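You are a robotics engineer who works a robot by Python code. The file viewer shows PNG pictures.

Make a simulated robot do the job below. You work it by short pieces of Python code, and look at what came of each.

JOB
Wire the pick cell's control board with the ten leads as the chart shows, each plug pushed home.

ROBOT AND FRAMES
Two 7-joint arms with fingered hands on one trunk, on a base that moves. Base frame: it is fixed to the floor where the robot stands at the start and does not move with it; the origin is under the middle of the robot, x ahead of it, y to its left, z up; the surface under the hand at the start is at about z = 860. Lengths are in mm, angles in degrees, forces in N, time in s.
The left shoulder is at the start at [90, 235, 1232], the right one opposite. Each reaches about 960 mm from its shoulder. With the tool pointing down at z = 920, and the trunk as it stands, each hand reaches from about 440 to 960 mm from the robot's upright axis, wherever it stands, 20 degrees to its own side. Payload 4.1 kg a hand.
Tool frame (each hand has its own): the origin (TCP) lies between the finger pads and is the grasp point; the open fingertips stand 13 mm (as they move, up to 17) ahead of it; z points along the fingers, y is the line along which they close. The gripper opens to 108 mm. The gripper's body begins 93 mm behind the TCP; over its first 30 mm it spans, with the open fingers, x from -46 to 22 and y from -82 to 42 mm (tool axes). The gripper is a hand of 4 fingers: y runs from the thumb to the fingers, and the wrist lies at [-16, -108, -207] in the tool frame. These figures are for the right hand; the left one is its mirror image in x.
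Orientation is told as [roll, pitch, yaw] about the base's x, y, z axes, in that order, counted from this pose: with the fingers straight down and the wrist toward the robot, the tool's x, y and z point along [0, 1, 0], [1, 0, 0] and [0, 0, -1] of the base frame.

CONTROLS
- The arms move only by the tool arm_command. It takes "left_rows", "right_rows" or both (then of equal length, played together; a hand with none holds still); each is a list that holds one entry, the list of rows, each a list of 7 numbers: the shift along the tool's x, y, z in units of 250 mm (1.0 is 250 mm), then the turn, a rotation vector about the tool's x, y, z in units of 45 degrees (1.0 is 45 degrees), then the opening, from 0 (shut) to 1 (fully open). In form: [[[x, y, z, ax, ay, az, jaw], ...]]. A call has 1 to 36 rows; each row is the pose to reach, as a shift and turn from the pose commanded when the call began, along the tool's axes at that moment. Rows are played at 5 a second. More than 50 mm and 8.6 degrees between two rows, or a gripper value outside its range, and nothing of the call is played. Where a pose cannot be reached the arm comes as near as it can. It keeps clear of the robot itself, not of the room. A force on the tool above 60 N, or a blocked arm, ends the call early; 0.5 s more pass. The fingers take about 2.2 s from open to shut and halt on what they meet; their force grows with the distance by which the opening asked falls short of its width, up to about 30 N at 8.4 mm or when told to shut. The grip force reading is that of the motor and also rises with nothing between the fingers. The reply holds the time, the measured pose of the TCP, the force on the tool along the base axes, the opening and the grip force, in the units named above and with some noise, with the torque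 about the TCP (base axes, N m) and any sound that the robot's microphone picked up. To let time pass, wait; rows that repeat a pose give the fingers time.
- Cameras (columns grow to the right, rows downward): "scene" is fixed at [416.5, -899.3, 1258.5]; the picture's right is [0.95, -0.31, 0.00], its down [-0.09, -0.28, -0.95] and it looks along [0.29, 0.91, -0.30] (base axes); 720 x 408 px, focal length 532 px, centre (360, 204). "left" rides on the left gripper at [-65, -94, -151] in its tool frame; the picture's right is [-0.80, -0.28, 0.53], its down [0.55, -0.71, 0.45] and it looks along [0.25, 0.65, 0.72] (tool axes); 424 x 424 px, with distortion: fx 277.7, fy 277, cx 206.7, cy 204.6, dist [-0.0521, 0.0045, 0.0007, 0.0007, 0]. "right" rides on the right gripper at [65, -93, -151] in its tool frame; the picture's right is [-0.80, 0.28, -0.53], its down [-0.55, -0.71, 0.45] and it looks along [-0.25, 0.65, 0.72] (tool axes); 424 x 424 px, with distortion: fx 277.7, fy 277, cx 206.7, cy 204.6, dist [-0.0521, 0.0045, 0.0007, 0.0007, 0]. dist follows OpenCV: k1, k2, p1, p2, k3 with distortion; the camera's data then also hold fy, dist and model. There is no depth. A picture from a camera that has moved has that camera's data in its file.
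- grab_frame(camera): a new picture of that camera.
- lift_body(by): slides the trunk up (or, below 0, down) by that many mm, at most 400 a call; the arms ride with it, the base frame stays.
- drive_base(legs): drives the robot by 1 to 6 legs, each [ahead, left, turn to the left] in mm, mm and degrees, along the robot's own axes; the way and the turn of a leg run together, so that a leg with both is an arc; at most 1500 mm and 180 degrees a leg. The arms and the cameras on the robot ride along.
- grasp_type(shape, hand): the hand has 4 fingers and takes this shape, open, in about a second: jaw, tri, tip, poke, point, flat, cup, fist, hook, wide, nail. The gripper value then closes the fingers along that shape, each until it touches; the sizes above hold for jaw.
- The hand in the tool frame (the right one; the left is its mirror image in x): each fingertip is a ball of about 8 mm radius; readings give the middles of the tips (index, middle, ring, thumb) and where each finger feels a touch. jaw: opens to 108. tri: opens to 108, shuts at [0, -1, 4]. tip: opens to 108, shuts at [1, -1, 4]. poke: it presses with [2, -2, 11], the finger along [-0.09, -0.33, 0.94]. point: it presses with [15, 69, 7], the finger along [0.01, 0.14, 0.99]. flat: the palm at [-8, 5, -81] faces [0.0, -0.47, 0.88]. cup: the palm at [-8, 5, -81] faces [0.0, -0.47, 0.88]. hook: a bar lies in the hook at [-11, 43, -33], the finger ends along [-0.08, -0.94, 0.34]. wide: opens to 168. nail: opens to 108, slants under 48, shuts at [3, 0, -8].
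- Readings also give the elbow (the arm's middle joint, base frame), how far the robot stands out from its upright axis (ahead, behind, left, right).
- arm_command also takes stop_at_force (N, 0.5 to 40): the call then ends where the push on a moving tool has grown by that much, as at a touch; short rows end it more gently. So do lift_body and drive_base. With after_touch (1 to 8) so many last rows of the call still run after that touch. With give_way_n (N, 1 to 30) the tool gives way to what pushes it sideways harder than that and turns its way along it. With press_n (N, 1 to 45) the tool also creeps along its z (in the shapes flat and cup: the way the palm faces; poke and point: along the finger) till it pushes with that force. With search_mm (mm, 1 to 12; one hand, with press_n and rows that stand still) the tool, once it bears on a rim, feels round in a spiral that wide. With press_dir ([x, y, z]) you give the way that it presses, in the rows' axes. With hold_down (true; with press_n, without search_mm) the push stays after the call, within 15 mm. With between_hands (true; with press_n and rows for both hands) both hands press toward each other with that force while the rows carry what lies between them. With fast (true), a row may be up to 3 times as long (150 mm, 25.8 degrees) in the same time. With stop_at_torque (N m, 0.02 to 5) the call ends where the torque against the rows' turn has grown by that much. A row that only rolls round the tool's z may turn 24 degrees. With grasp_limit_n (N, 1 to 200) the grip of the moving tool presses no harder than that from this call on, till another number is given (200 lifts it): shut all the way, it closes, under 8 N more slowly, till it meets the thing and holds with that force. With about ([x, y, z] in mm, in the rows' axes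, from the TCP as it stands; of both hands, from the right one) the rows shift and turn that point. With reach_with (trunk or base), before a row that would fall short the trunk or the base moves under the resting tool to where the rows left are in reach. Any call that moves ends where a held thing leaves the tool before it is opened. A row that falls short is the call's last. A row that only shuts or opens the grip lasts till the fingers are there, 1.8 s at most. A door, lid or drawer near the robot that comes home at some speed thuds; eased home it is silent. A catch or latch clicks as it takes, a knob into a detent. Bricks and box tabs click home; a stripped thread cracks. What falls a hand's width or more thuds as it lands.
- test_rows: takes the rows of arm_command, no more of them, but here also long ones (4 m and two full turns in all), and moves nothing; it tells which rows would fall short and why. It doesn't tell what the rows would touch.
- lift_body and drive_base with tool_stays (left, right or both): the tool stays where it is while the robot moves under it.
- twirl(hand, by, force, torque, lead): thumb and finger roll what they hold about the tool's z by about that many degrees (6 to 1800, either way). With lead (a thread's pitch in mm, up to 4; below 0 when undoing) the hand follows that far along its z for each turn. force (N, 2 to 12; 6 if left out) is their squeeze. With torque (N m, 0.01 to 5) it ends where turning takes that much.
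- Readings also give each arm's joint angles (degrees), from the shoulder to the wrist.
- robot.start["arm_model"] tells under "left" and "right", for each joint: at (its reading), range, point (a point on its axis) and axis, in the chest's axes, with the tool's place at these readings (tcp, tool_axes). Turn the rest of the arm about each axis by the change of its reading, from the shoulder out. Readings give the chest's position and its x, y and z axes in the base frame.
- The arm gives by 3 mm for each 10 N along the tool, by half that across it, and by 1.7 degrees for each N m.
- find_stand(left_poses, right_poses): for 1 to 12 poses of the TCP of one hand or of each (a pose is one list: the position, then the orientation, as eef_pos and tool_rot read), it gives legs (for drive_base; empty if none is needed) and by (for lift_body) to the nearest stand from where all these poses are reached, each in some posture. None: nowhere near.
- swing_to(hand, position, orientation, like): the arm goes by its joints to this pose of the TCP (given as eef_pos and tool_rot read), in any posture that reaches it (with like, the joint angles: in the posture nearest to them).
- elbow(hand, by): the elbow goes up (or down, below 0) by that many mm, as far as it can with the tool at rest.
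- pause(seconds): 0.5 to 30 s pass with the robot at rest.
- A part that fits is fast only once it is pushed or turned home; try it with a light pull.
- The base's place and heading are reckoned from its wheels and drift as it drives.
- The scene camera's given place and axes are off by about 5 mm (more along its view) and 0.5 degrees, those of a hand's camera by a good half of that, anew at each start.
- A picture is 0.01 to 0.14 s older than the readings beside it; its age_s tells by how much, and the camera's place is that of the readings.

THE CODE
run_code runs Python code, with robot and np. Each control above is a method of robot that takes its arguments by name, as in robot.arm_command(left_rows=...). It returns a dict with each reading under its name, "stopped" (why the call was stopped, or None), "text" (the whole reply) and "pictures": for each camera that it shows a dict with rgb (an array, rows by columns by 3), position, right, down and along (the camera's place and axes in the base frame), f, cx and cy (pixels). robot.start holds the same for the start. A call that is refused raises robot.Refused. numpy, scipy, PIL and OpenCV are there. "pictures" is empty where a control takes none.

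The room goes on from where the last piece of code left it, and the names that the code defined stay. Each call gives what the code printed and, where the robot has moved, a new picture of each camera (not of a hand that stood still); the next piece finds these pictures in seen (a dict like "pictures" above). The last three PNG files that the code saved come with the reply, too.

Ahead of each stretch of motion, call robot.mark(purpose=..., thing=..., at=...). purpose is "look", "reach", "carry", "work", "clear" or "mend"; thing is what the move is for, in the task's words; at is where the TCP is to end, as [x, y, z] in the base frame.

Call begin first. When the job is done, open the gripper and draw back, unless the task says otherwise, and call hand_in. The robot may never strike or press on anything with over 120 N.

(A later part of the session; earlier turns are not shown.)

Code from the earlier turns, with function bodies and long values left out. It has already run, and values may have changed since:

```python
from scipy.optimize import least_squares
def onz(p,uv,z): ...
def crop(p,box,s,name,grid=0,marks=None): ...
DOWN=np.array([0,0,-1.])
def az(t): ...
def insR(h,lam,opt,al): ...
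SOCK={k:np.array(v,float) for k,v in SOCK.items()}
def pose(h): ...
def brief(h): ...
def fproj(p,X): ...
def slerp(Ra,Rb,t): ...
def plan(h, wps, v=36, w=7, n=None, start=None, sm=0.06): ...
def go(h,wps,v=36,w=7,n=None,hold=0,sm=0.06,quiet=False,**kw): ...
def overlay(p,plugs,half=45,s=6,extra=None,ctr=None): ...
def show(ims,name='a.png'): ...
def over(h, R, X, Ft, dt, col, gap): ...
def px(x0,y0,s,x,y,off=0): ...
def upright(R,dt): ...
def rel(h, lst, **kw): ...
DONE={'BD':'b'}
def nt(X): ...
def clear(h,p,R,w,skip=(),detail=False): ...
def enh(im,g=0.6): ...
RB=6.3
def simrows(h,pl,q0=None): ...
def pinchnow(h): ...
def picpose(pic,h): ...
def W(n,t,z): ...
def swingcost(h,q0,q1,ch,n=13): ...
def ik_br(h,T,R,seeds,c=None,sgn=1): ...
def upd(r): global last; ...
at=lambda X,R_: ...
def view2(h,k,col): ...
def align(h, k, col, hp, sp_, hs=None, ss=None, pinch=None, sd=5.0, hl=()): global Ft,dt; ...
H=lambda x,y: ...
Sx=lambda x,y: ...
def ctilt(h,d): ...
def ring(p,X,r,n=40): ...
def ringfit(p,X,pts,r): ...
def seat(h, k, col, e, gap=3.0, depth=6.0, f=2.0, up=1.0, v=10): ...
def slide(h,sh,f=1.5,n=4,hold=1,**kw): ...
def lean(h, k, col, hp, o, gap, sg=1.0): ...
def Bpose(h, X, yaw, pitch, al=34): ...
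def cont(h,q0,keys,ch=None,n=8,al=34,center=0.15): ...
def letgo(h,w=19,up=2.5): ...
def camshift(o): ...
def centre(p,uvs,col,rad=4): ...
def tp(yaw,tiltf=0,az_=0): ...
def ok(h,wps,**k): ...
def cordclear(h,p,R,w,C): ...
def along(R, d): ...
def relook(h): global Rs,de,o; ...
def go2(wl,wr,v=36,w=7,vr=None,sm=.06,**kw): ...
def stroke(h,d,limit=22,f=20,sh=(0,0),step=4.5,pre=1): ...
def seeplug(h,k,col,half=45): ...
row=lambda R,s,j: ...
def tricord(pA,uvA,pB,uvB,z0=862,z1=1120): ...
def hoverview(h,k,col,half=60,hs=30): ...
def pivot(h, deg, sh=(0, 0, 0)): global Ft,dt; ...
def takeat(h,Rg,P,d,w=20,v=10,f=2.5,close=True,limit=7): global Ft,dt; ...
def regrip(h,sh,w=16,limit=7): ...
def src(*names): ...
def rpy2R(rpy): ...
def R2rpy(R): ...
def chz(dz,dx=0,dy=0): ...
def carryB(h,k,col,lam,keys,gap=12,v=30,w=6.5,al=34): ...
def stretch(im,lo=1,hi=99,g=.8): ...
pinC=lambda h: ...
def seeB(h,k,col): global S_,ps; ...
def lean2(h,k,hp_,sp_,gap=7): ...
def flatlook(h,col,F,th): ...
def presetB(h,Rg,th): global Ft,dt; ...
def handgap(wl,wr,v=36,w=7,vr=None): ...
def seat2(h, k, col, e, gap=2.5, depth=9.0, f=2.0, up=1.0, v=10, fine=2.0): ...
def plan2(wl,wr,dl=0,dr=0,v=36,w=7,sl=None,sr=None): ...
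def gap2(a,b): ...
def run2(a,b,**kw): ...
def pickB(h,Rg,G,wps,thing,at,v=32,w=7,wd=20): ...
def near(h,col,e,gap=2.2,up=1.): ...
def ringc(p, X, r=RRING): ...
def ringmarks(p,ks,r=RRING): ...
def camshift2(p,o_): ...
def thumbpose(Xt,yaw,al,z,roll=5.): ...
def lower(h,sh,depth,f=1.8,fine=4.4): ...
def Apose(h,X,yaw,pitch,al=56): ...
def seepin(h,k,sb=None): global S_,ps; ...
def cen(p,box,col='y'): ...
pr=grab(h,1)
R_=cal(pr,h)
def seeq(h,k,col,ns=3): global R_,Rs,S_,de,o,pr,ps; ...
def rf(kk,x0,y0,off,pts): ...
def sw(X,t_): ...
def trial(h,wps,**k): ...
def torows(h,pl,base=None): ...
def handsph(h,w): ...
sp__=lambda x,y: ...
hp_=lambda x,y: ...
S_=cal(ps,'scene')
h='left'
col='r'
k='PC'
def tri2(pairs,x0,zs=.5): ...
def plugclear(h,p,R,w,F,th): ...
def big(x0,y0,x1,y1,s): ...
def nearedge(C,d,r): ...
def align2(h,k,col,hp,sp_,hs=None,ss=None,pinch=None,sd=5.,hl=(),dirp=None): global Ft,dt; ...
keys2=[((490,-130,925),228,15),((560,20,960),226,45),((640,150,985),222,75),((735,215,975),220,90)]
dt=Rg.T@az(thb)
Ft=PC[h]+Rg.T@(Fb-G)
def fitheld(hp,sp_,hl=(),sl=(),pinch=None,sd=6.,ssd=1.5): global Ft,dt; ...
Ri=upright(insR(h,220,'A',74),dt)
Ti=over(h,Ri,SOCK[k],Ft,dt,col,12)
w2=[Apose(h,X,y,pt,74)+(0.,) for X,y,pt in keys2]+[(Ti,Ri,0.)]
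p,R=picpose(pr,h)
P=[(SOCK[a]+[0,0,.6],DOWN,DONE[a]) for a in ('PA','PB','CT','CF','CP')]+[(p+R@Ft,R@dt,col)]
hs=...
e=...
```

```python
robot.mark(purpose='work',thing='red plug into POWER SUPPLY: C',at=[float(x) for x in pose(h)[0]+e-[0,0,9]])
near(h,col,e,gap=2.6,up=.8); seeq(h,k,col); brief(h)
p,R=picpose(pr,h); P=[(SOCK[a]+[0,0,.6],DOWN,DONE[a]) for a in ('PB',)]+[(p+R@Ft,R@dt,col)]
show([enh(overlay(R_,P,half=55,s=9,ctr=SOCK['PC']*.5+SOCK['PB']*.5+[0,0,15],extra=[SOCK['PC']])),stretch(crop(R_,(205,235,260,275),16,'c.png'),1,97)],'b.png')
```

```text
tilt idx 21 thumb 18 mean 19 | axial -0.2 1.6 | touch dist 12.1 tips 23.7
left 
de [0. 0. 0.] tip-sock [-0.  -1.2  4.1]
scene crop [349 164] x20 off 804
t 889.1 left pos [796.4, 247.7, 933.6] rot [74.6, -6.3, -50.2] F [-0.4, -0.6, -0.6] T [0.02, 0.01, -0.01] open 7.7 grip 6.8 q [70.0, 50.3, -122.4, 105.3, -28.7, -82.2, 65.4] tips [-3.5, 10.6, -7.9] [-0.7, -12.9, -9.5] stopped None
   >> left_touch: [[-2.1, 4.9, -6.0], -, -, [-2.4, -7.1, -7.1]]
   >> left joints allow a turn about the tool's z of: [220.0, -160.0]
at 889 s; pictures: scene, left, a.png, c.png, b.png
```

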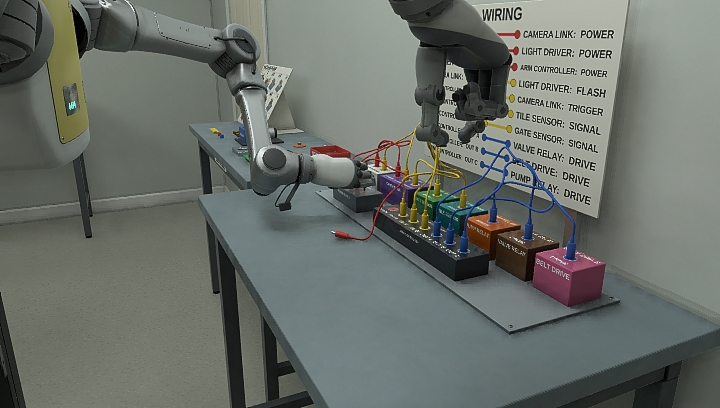

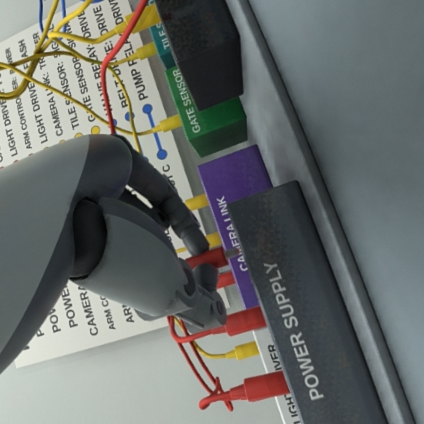

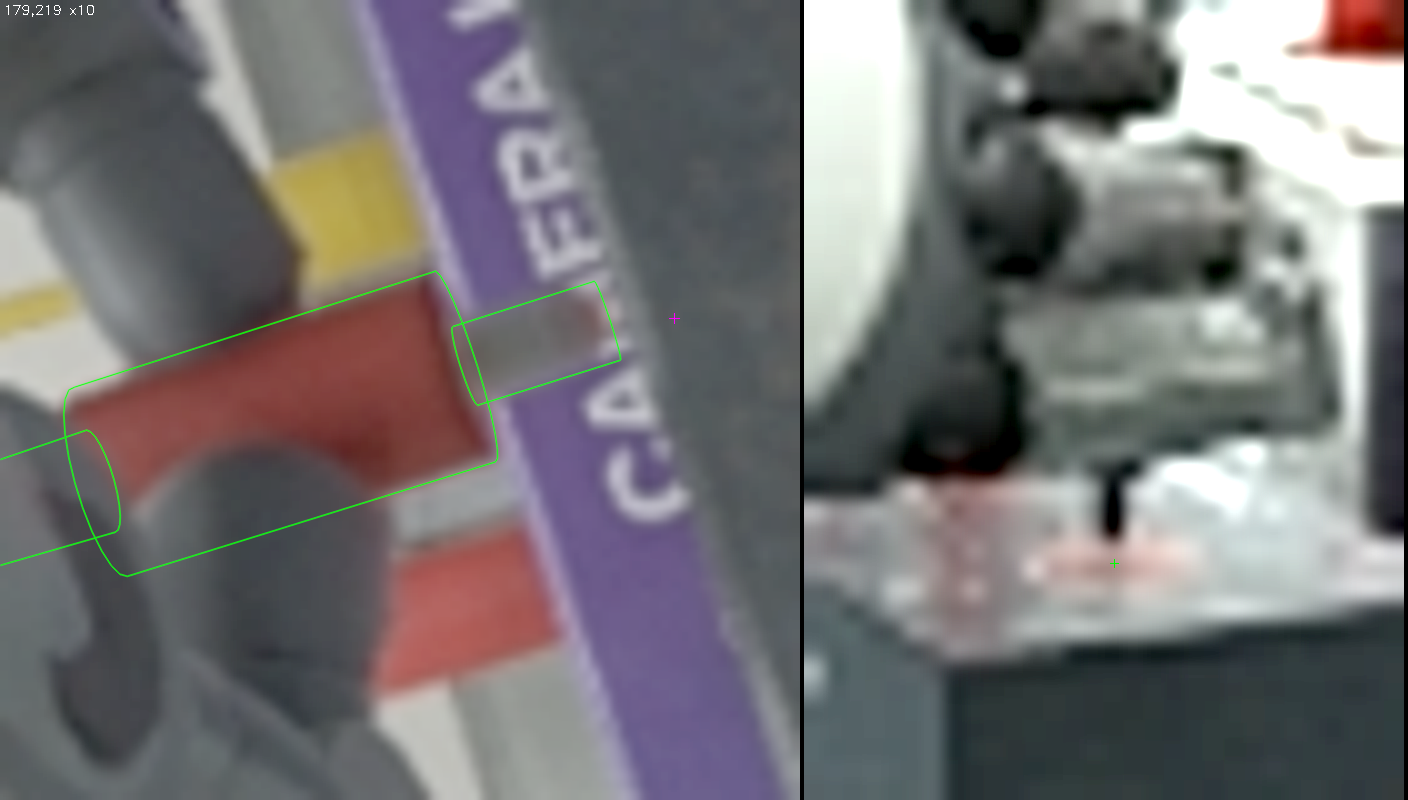

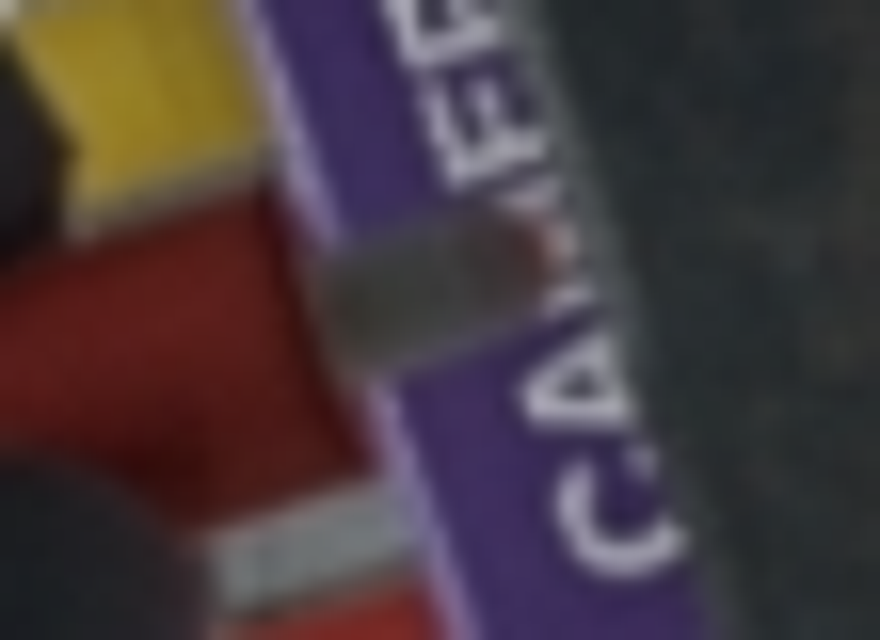

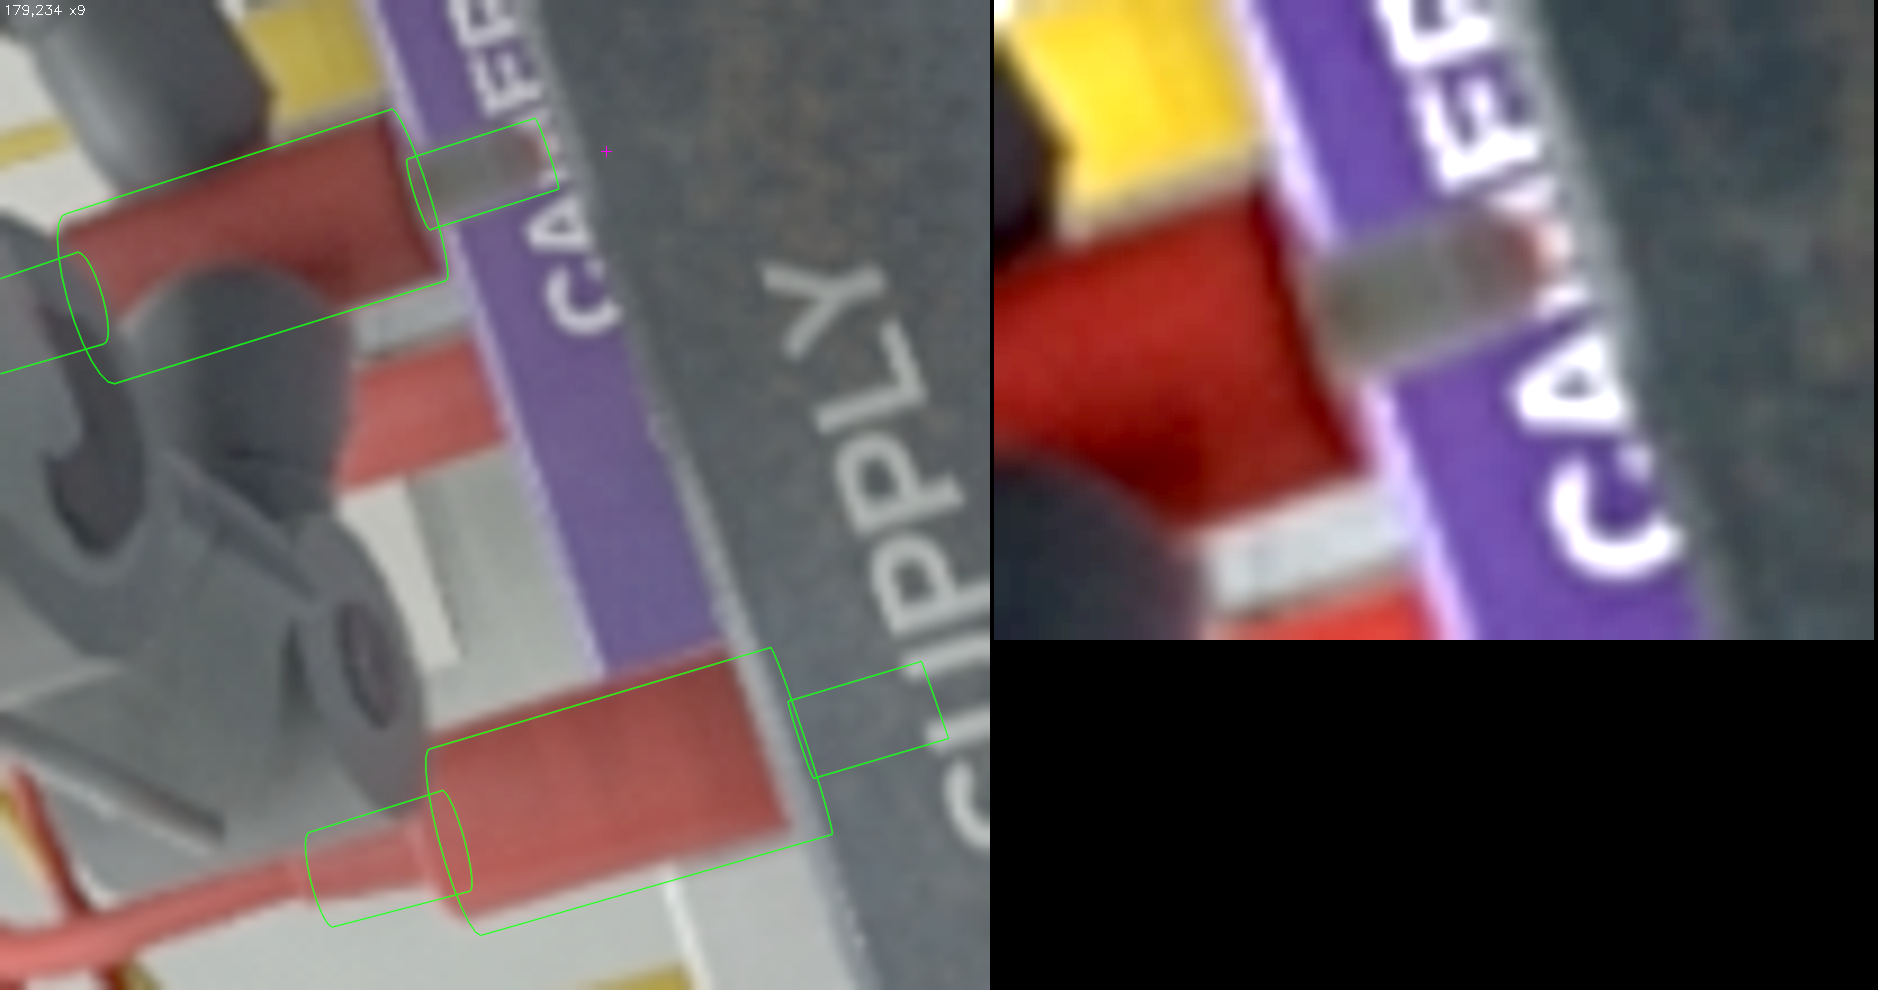

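```python
lower(h,(0.,0.),10.5,f=5.,fine=6.6); seeq(h,k,col)
p,R=picpose(pr,h); P=[(SOCK[a]+[0,0,.6],DOWN,DONE[a]) for a in ('PB',)]+[(p+R@Ft,R@dt,col)]
show([enh(overlay(R_,P,half=55,s=9,ctr=SOCK['PC']*.5+SOCK['PB']*.5+[0,0,15],extra=[SOCK['PC']]))],'b.png')
```

```text
t 891.4 left pos [795.8, 245.5, 924.0] rot [74.6, -6.2, -50.2] F [-0.7, -0.6, 1.9] T [0.0, 0.01, -0.02] open 8.3 grip 5.8 q [69.0, 49.5, -122.2, 103.9, -29.0, -82.0, 65.8] tips [-3.5, 10.6, -7.9] [-0.7, -12.9, -9.5] stopped None
   >> left_touch: [[-0.2, 4.8, -2.2], -, -, [-0.2, -7.2, -1.2]]
   >> left joints allow a turn about the tool's z of: [220.0, -160.0]
moved [-0.6 -2.2 -9.6]
tilt idx 48 thumb 55 mean 51 | axial -1.0 1.1 | touch dist 12.0 tips 23.7
left 
de [0. 0. 0.] tip-sock [-0.8 -3.  -4.8]
scene crop [349 164] x20 off 804
at 891 s; pictures: scene, left, c.png, a.png, b.png
```

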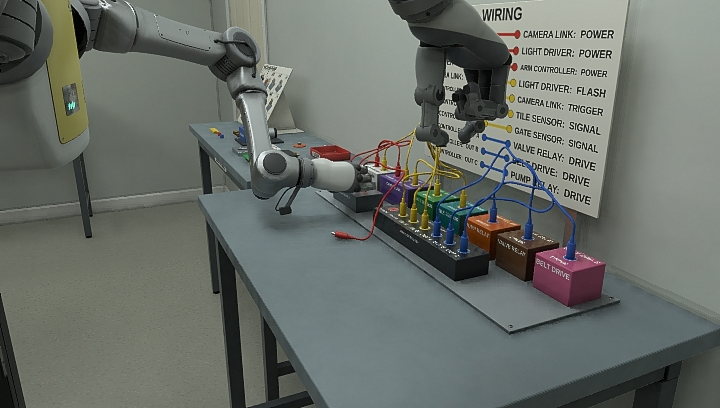

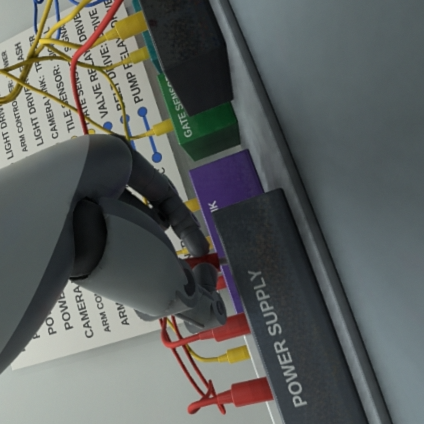

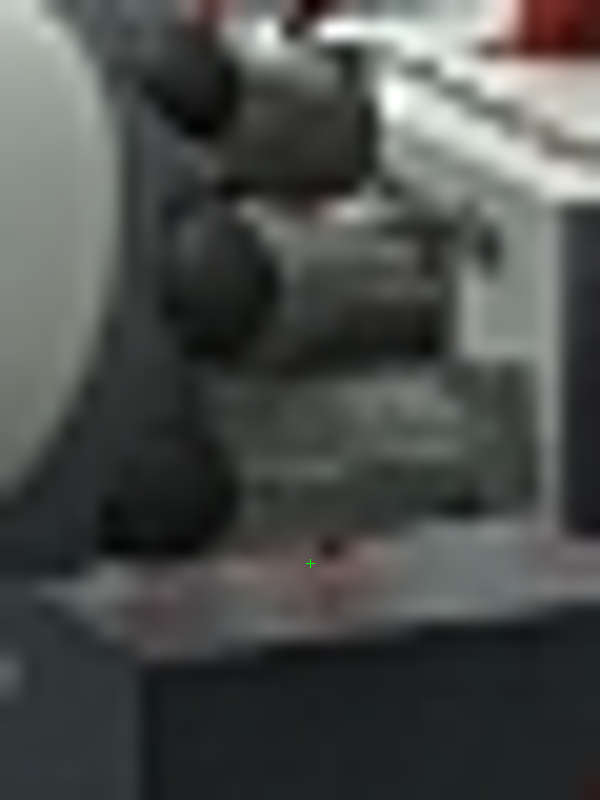

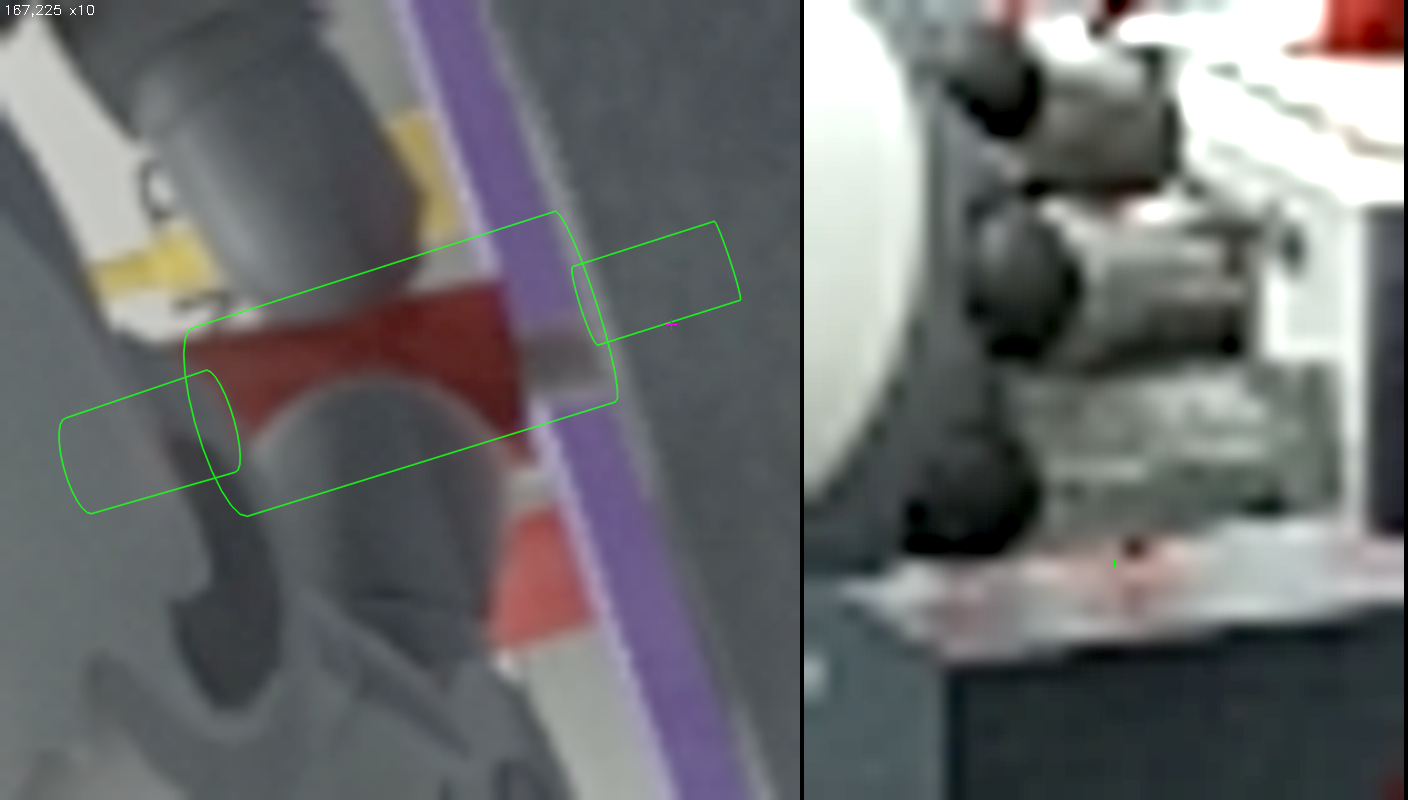

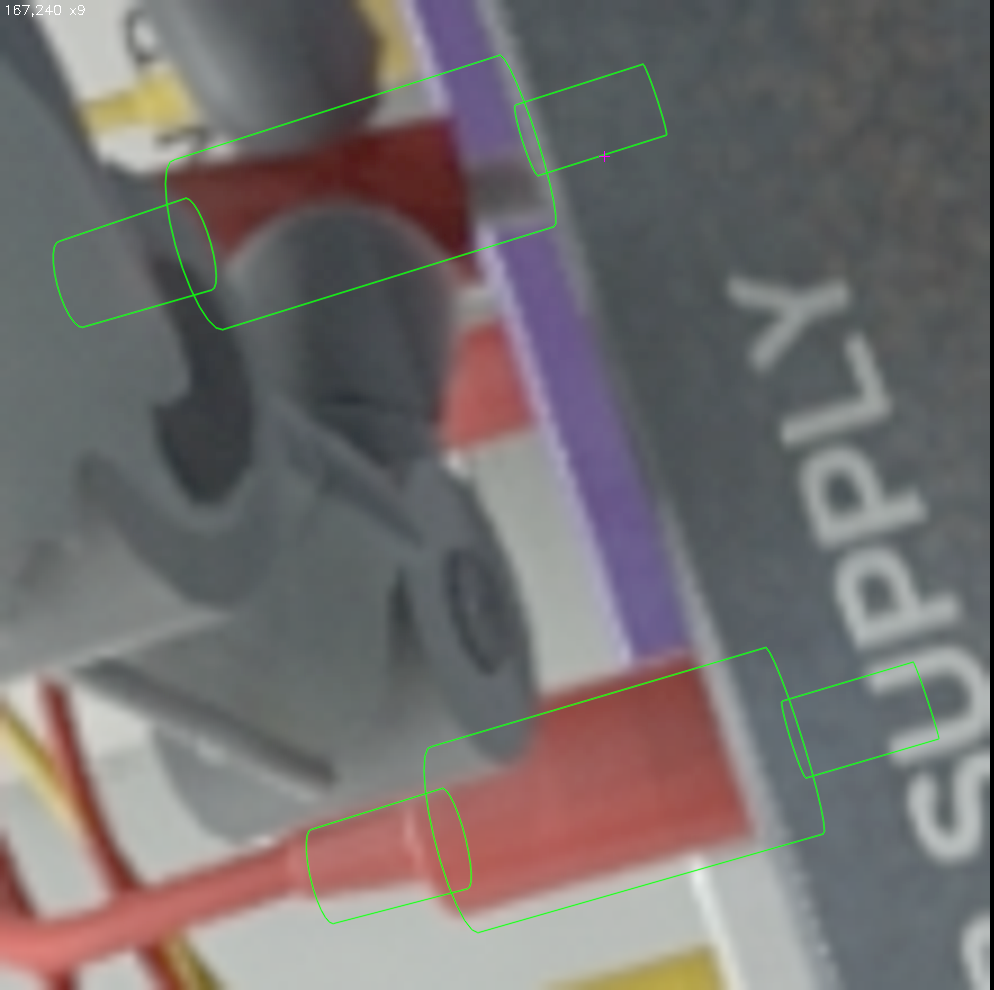

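```python
sh=-3.*az(40)
rel(h,[([0,0,2],0.),([sh[0]*.5,sh[1]*.5,3.5],0.),([sh[0],sh[1],3.5],0.)]); brief(h); ctilt(h,dt)
def seeN():
    seeq(h,k,col); p,R=picpose(pr,h); P=[(SOCK[a]+[0,0,.6],DOWN,DONE[a]) for a in (NB,)]+[(p+R@Ft,R@dt,col)]
    show([enh(overlay(R_,P,half=55,s=9,ctr=SOCK[k]*.5+SOCK[NB]*.5+[0,0,15],extra=[SOCK[k]]))],'b.png'); print(R_['position'])
NB='PB'; seeN()
```

```text
t 892.5 left pos [794.0, 244.1, 927.4] rot [74.6, -6.2, -50.2] F [0.2, -0.7, -0.7] T [-0.01, -0.03, 0.03] open 6.2 grip 5.7 q [69.4, 49.4, -122.9, 104.5, -28.8, -82.8, 66.0] tips [-3.1, 10.1, -7.2] [-2.3, -11.9, -8.8] stopped None
   >> left_touch: [[-0.6, 5.0, -3.2], -, -, [1.3, -5.8, -1.7]]
   >> left joints allow a turn about the tool's z of: [220.0, -160.0]
tilt idx 42 thumb 52 mean 47 | axial -0.7 -2.2 | touch dist 11.1 tips 22.1
left 
de [0. 0. 0.] tip-sock [-3.3 -3.5 -2.4]
scene crop [349 164] x20 off 804
[613.4 207.2 892.6]
at 893 s; pictures: scene, c.png, a.png, b.png
```

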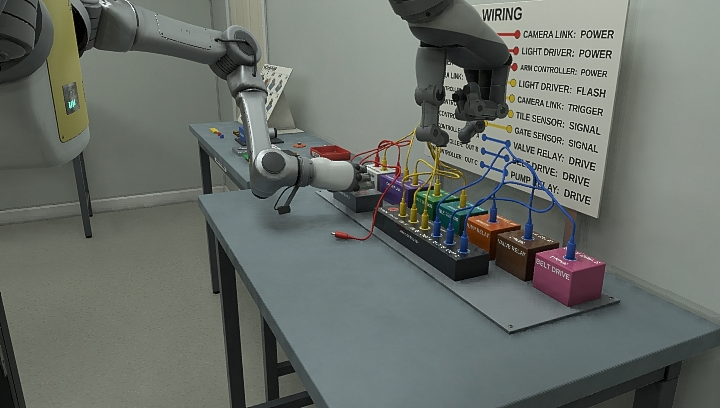

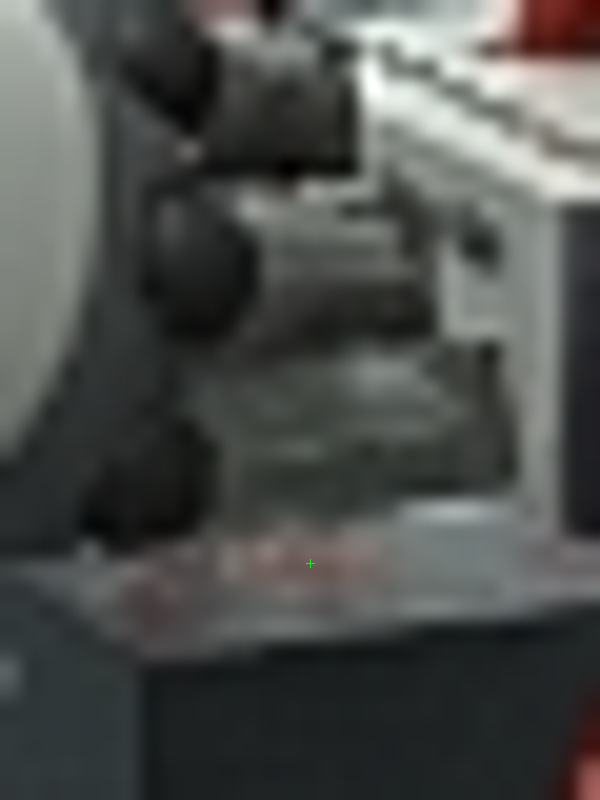

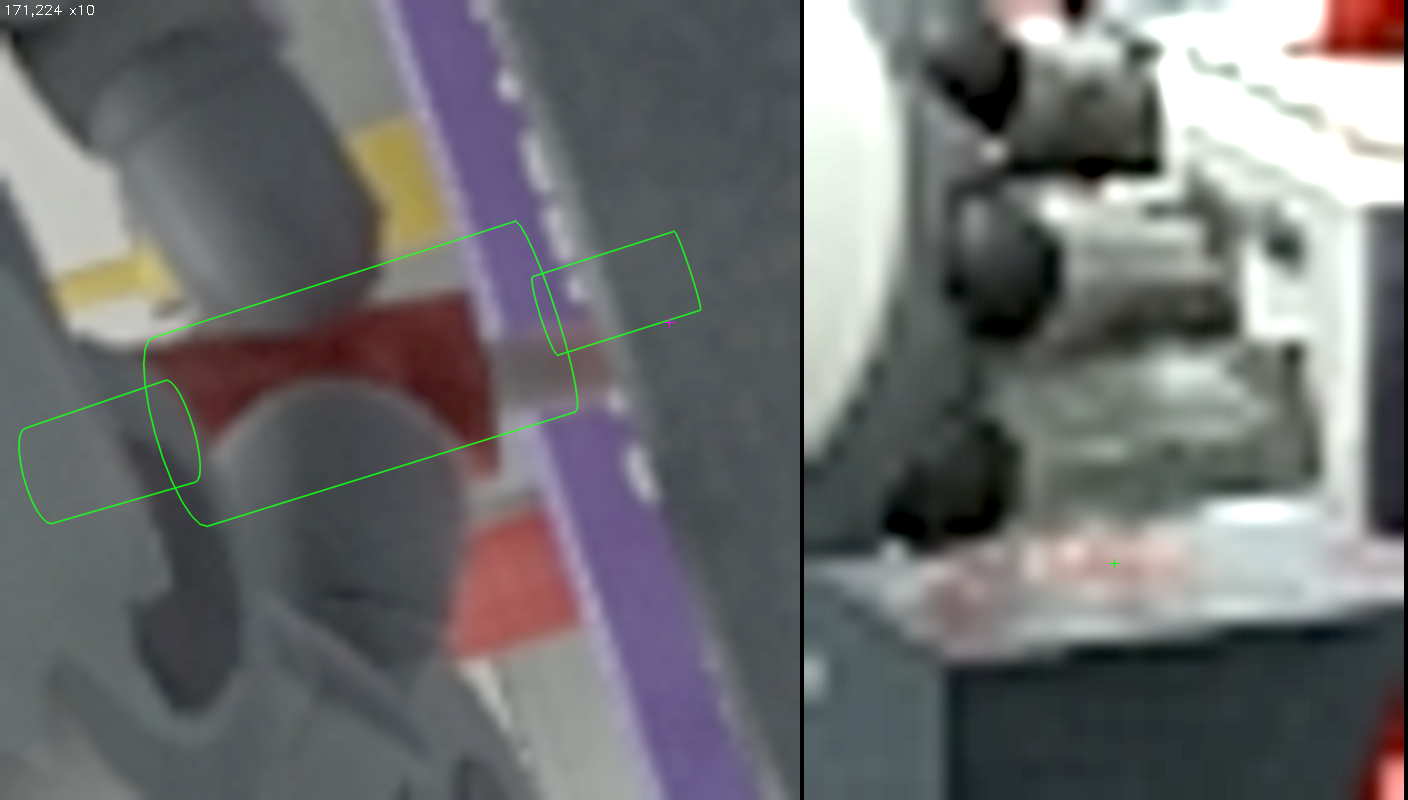

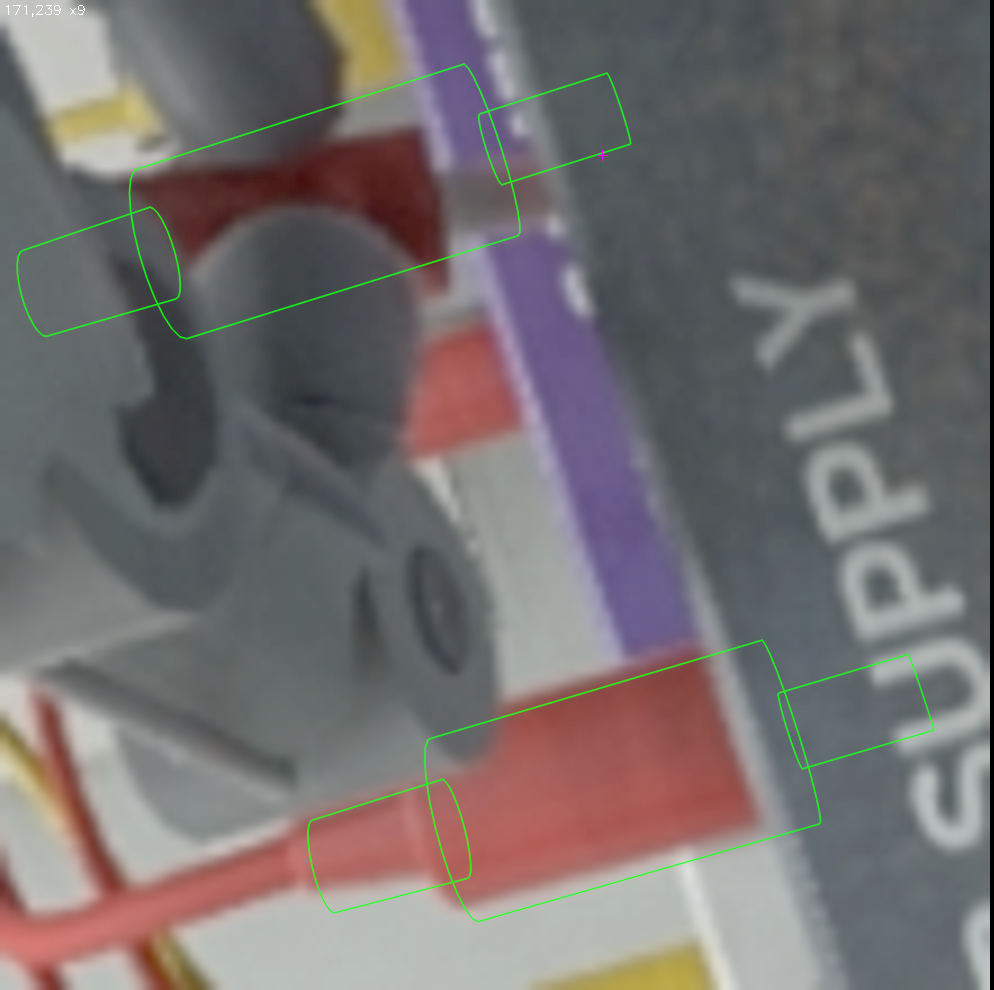

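```python
import linecache,re
names=sorted([n for n in linecache.cache if re.fullmatch(r'code\d+',n)],key=lambda s:int(s[4:]))
print(len(names))
txt={n:''.join(linecache.getlines(n)) for n in names}
for n in names:
    t=txt[n]
    m=re.findall(r"DONE\['(\w+)'\]\s*=\s*'(\w)'|\bk\s*=\s*'(\w+)'",t)
    if m: print(n,m,end=' | ')
```

```text
508
code63 [('AOB', 'b', '')] | code104 [('LF', 'y', '')] | code147 [('CF', 'y', '')] | code175 [('PA', 'r', '')] | code193 [('', '', 'CP')] | code205 [('CP', 'r', '')] | code224 [('', '', 'VR')] | code235 [('', '', 'VR')] | code239 [('VR', 'b', '')] | code248 [('', '', 'PR')] | code252 [('PR', 'b', '')] | code256 [('', '', 'AOA')] | code261 [('AOA', 'b', '')] | code266 [('', '', 'AOC')] | code273 [('', '', 'AOC')] | code276 [('AOC', 'b', '')] | code285 [('', '', 'AIA')] | code294 [('AIA', 'y', '')] | code297 [('', '', 'TS')] | code314 [('', '', 'TS')] | code317 [('TS', 'y', '')] | code321 [('', '', 'PB')] | code332 [('PB', 'r', '')] | code335 [('', '', 'LP')] | code345 [('LP', 'r', '')] | code350 [('', '', 'AIB')] | code364 [('AIB', 'y', '')] | code376 [('', '', 'GS')] | code389 [('GS', 'y', '')] | code423 [('', '', 'CT')] | code430 [('CT', 'y', '')] | code455 [('', '', 'AT')] | code468 [('AT', 'y', '')] | code474 [('', '', 'PC')] |
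at 893 s; pictures: none, as the robot has not moved
```

```python
def motion(a,b,L=230):
    for i in range(a,b):
        t=txt.get('code%d'%i,'')
        for l in t.split('\n'):
            if re.search(r'\b(rel|lower|stroke|press|regrip|seat|seat2|near|takeat|letgo|pivot|release|touchdown|pickB)\(',l) and not l.startswith(('def','    ')): print(i,l.strip()[:L])
motion(160,176,170); print(); motion(195,206,170); print(); motion(321,333,170); print(); motion(336,346,170)
```

```text
166 r=rel(h,[(s_+[0,0,-z],jw(16.5)) for z in (3,9,15,20,23.5)],stop_at_force=2.5)
167 rel(h,[([0,0,-.8],jw(14)),([0,0,-.8],0.),([0,0,-.8],0.)],grasp_limit_n=9); brief(h); tilt(h)
167 rel(h,[(W(-n_,0,z),0.) for n_,z in ((0,3),(1,8),(5,15),(12,22))]); brief(h); tilt(h)
172 r=rel(h,[(s_*.8+[0,0,-3],0.),(s_+[0,0,-7],0.),(s_+[0,0,-11],0.),(s_+[0,0,-15],0.),(s_+[0,0,-18],0.)],stop_at_force=3); brief(h); tilt(h)
173 r=press(h,14,n=6,grasp_limit_n=26,sh=(0.8,0.3,0)); tilt(h)
174 r=press(h,17,n=6,grasp_limit_n=30,sh=(-1.8,0.8,0)); tilt(h)
175 r=rel(h,[([0,3,5],jw(12)),([0,3,9],jw(19)),([-1,-3,14],jw(20)),([-4,-16,26],jw(20)),([-6,-28,38],jw(20)),([-6,-30,40],jw(20))]); brief(h)

197 seat(h,k,col,np.array([3.5,-3.0,-15]),up=.7)
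204 rel(h,[([-1.8,0.8,-2.5],0.),([-2.2,1,-6.5],0.),([-2,1,-10.5],0.)],stop_at_force=14,grasp_limit_n=15); brief(h); print('moved',pose(h)[0]-p0); ctilt(h,dt)

321 if pickB(h,Rg,G,wps,'second red lead, first plug to POWER SUPPLY: B',Ti): seeB(h,k,col)
323 near(h,col,e); seeB(h,k,col)
324 lower(h,(-1.1,-.5),6); seeB(h,k,col)
325 stroke(h,12.5,limit=16,f=15,sh=(.8,.2)); seeB(h,k,col)
327 regrip(h,[2.0,.6,10.3]); seeB(h,k,col)
329 stroke(h,11.5,limit=20,f=17,sh=(.9,.5)); seeB(h,k,col)
331 rel(h,[([-1.4,-.9,.5],0.),([-2.7,-1.8,.5],0.)]); print(ST[h+'_ft_force']); ctilt(h,dt)
331 stroke(h,11,limit=20,f=17,sh=(0,0),pre=0,step=3.7); seeB(h,k,col)

337 near(h,col,e); seeB(h,k,col)
339 near(h,col,e,gap=2.); seeB(h,k,col)
340 lower(h,(-.5,-.1),6.7); seeB(h,k,col)
341 stroke(h,12,limit=12,f=15,sh=(0.2,0.2),step=4); seeB(h,k,col)
342 regrip(h,[2.0,-2.2,10.4]); rel(h,[([-1.3,1.2,0],0.),([-1.3,1.2,0],0.)],grasp_limit_n=18); brief(h); ctilt(h,dt); seeB(h,k,col)
343 rel(h,[([0,0,0],jw(16)),([2.6,-2.3,1.5],jw(16)),([2.6,-2.3,1.5],jw(16))],grasp_limit_n=7); brief(h); seeB(h,k,col)
344 rel(h,[([-.4,.4,0],jw(16)),([-.4,.4,0],0.),([-.4,.4,0],0.)],grasp_limit_n=7); print(ST[h+'_ft_force']); tl=ctilt(h,dt)
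344 if tl is not None and tl<7: stroke(h,13,limit=18,f=17,sh=(0,0),step=4.4)
at 893 s; pictures: none, as the robot has not moved
```

```python
for i in range(459,469): print(i,txt.get('code%d'%i,'')[:700]); print()
```

```text
459 rel(h,[([0,0,0],jw(18)),(list(3.*az(328)+[0,0,.5]),jw(18))]); brief(h); seeq(h,k,col,6)

460 hp_=lambda x,y:px(154,202,10,x,y)
de=camshift({k:hp_(157,290)}); Rs=dict(R_); Rs['position']=R_['position']+de; print(de)
u,g,tc=lean2(h,k,[(0,hp_(318,365),.4),(-25,hp_(668,521),.6)],[(0,sp__(1147,485),.3),(-25,sp__(1183,245),.3)],gap=10.5)
off=tc-u*(tc[2]/u[2]); print('past axis',off@az(328),'toward index',off@az(58))

461 s1=.6*az(328); s2=s1+np.array([-3.2,1.,0])
rel(h,[(s1,jw(18)),(s1,0.),(s1,0.),(s2,0.)],grasp_limit_n=8); brief(h); dt=pose(h)[1].T@DOWN; ctilt(h,dt); seeq(h,k,col)

462 stroke(h,17.5,limit=19,f=17,sh=(.3,.8)); seeq(h,k,col)

463 ps=grab('scene',10); S_=cal(ps,'scene')
show([enh(overlay(S_,insock('AT',0,'y')+insock('AIA',0,'y'),half=17,s=26,ctr=(SOCK['AT']+SOCK['AIA'])/2+[0,0,16]))])
pl_=grab('left',3); RL=cal(pl_,'left'); Image.fromarray(enh(overlay(RL,insock('AT',0,'y'),half=40,s=10,ctr=SOCK['AT']+[0,0,16]))).save('b.png')

464 p0=pose(h)[0]
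rel(h,[([.8,.4,0],0.),([.8,.4,-1.3],0.),([.8,.4,-2.6],0.)],stop_at_force=8,grasp_limit_n=24); brief(h); print(pose(h)[0]-p0)
ps=grab('scene',8); S_=cal(ps,'scene')
show([enh(overlay(S_,insock('AT',0,'y')+insock('AIA',0,'y'),half=17,s=26,ctr=(SOCK['AT']+SOCK['AIA'])/2+[0,0,16]))])

465 import time
print(time.gmtime())
for n in ['letgo','go','ok','pickB','carryB']:
    src(n)
print(DONE)

466 for n in ['rel','touchdown','Bpose','Apose','graspR','graspR2','insR','upright','over','tcp_for','presetB','handgap','plan2','gap2','run2','clear','cordclear','ctilt']:
    src(n)

467 for n in ['seeq','align','near','lower','stroke','lean2','rf','ringfit','press','regrip','takeat','flatlook','fitplug']:
    src(n)

468 DONE['AT']='y'
ps=grab('scene',3); S_=cal(ps,'scene')
from PIL import Image
im=Image.fromarray(np.clip(S_['rgb'],0,255).astype(np.uint8)).resize((1440,816),Image.LANCZOS); im.save('a.png')
pl_=grab('left',1); Image.fromarray(np.clip(pl_['rgb'],0,255).astype(np.uint8)).resize((848,848),Image.LANCZOS).save('b.png')
for n in ['frame','plan','boxes','handsph','trial','simrows','ik_all','ikrep']:
    src(n)
at 893 s; pictures: none, as the robot has not moved
```

```python
p,R=picpose(pr,h); C=R.T@(R_['position']-p)
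def tray(uv):
    X=onz(R_,np.array([uv]),R_['position'][2]+30)[0]; d=X-R_['position']; d/=np.linalg.norm(d)
    if d@R_['along']<0: d=-d
    return R.T@d
for nm,uv in [('axis at pinch',px(171,224,10,345,412,0)),('front',px(171,224,10,484,382,0)),('tip',px(171,224,10,625,362,0))]:
    d=tray(uv); print(nm,[(C+d*(y-C[1])/d[1]).round(1).tolist() for y in (0.5,-.5,-1.5,-2.5,-3.5)])
show([stretch(crop(R_,(185,240,240,285),18,'c.png'),0.5,90)])
```

```text
axis at pinch [[1.3, 0.5, 4.3], [0.5, -0.5, 2.6], [-0.3, -1.5, 1.0], [-1.0, -2.5, -0.7], [-1.8, -3.5, -2.3]]
front [[-6.5, 0.5, 10.5], [-7.2, -0.5, 8.8], [-7.9, -1.5, 7.0], [-8.6, -2.5, 5.3], [-9.3, -3.5, 3.6]]
tip [[-13.9, 0.5, 18.2], [-14.5, -0.5, 16.4], [-15.1, -1.5, 14.6], [-15.7, -2.5, 12.8], [-16.3, -3.5, 11.0]]
at 893 s; pictures: c.png, a.png
```

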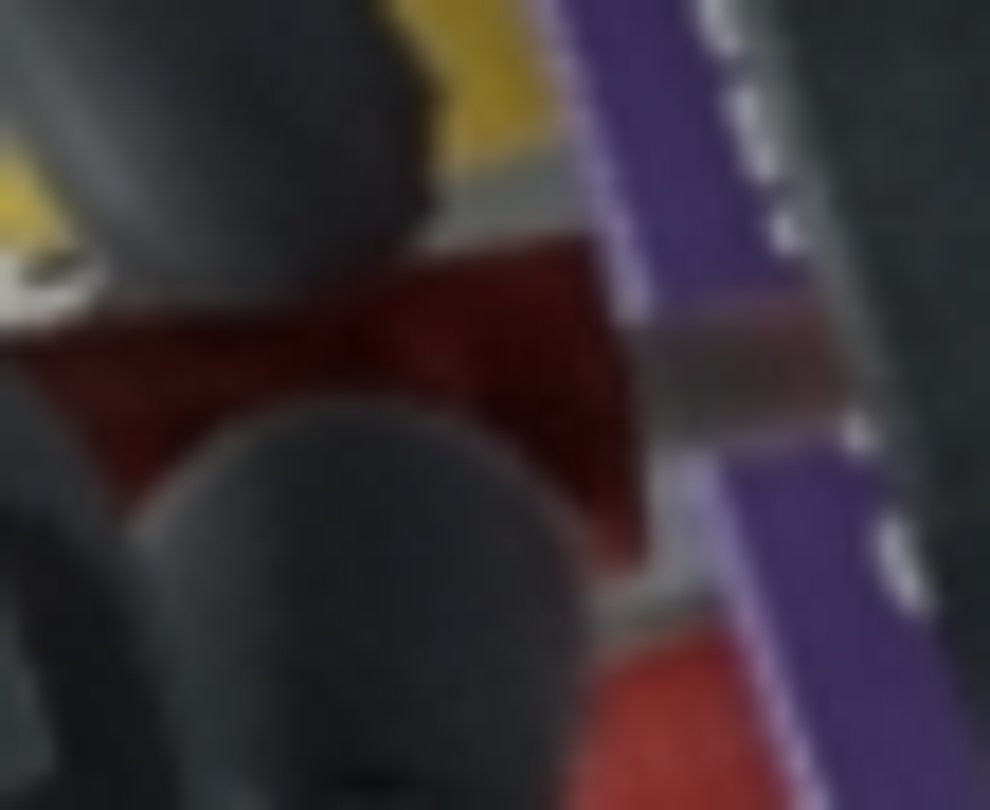

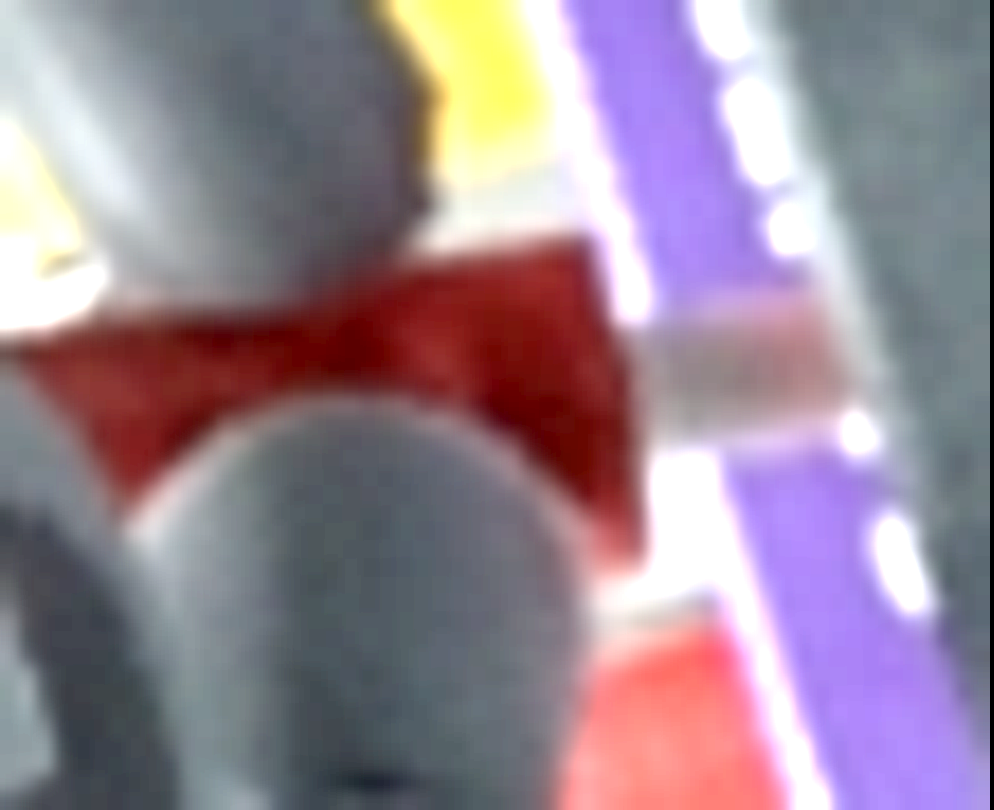

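```python
dt=np.array([-.85,-.1,.52]); dt/=np.linalg.norm(dt); Pp=np.array([-.9,-2.,-.2]); Ft=Pp+9.5*dt
Kc=W(784,113,0); print('corner',Kc)
Rc=upright(insR(h,232,'A',58),dt); print(R2rpy(Rc))
Xc=Kc+(RB+8)*az(232.6)+[0,0,889]; Tc=Xc-Rc@Pp
p,R=pose(h); X0=p+R@Pp
Rm=slerp(R,Rc,.35); Rm2=slerp(R,Rc,.85)
wc=[(X0+[-4,-3,8]-Rm@Pp,Rm,0.),(np.r_[Xc[:2]+3*az(232)[:2],X0[2]+4]-Rm2@Pp,Rm2,0.),(Tc,Rc,0.)]
pl=plan(h,wc,v=20,w=5,sm=.04); print(len(pl),[clear(h,x[0],x[1],10,detail=True)[:2] for x in pl]); print([(nt(x[0]+x[1]@(Ft+9.5*dt))).round().tolist() for x in pl]); simrows(h,pl); ok(h,wc,v=20,w=5)
print(clear(h,Tc+16*az(52.6),Rc,13,detail=True))
# check the corner in the pictures
u=fproj(S_,np.array([Kc+[0,0,z] for z in (866,880,895,906.8)])); v=fproj(R_,np.array([Kc+[0,0,z] for z in (866,880,895,906.8)]))
show([enh(crop(S_,(340,185,375,220),20,'c.png',marks=list(u))),enh(crop(R_,(205,165,305,235),10,'c.png',marks=list(v)))])
```

```text
corner [762.1 216.    0. ]
[ 58.5  -5.7 -38. ]
9 [(12.2, 'psu'), (16.9, 'psu'), (19.6, 'psu'), (18.9, 'psu'), (22.9, 'psu'), (24.3, 'psu'), (17.3, 'psu'), (12.0, 'ctrl'), (11.2, 'ctrl')]
[[821.0, 140.0, 909.0], [819.0, 139.0, 913.0], [810.0, 132.0, 915.0], [796.0, 120.0, 914.0], [781.0, 109.0, 912.0], [773.0, 102.0, 905.0], [773.0, 102.0, 887.0], [774.0, 103.0, 874.0], [774.0, 103.0, 870.0]]
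sim: q [66, 45, -116, 110, -12, -87, 68] worst 0 minmarg 25 arm 73 maxstep 4 elbow [ 533.  424. 1188.]
9 rows: every row is in reach
(4.3, 'psu', [-2.0, -14.0, -9.0])
at 893 s; pictures: scene, c.png, a.png
```

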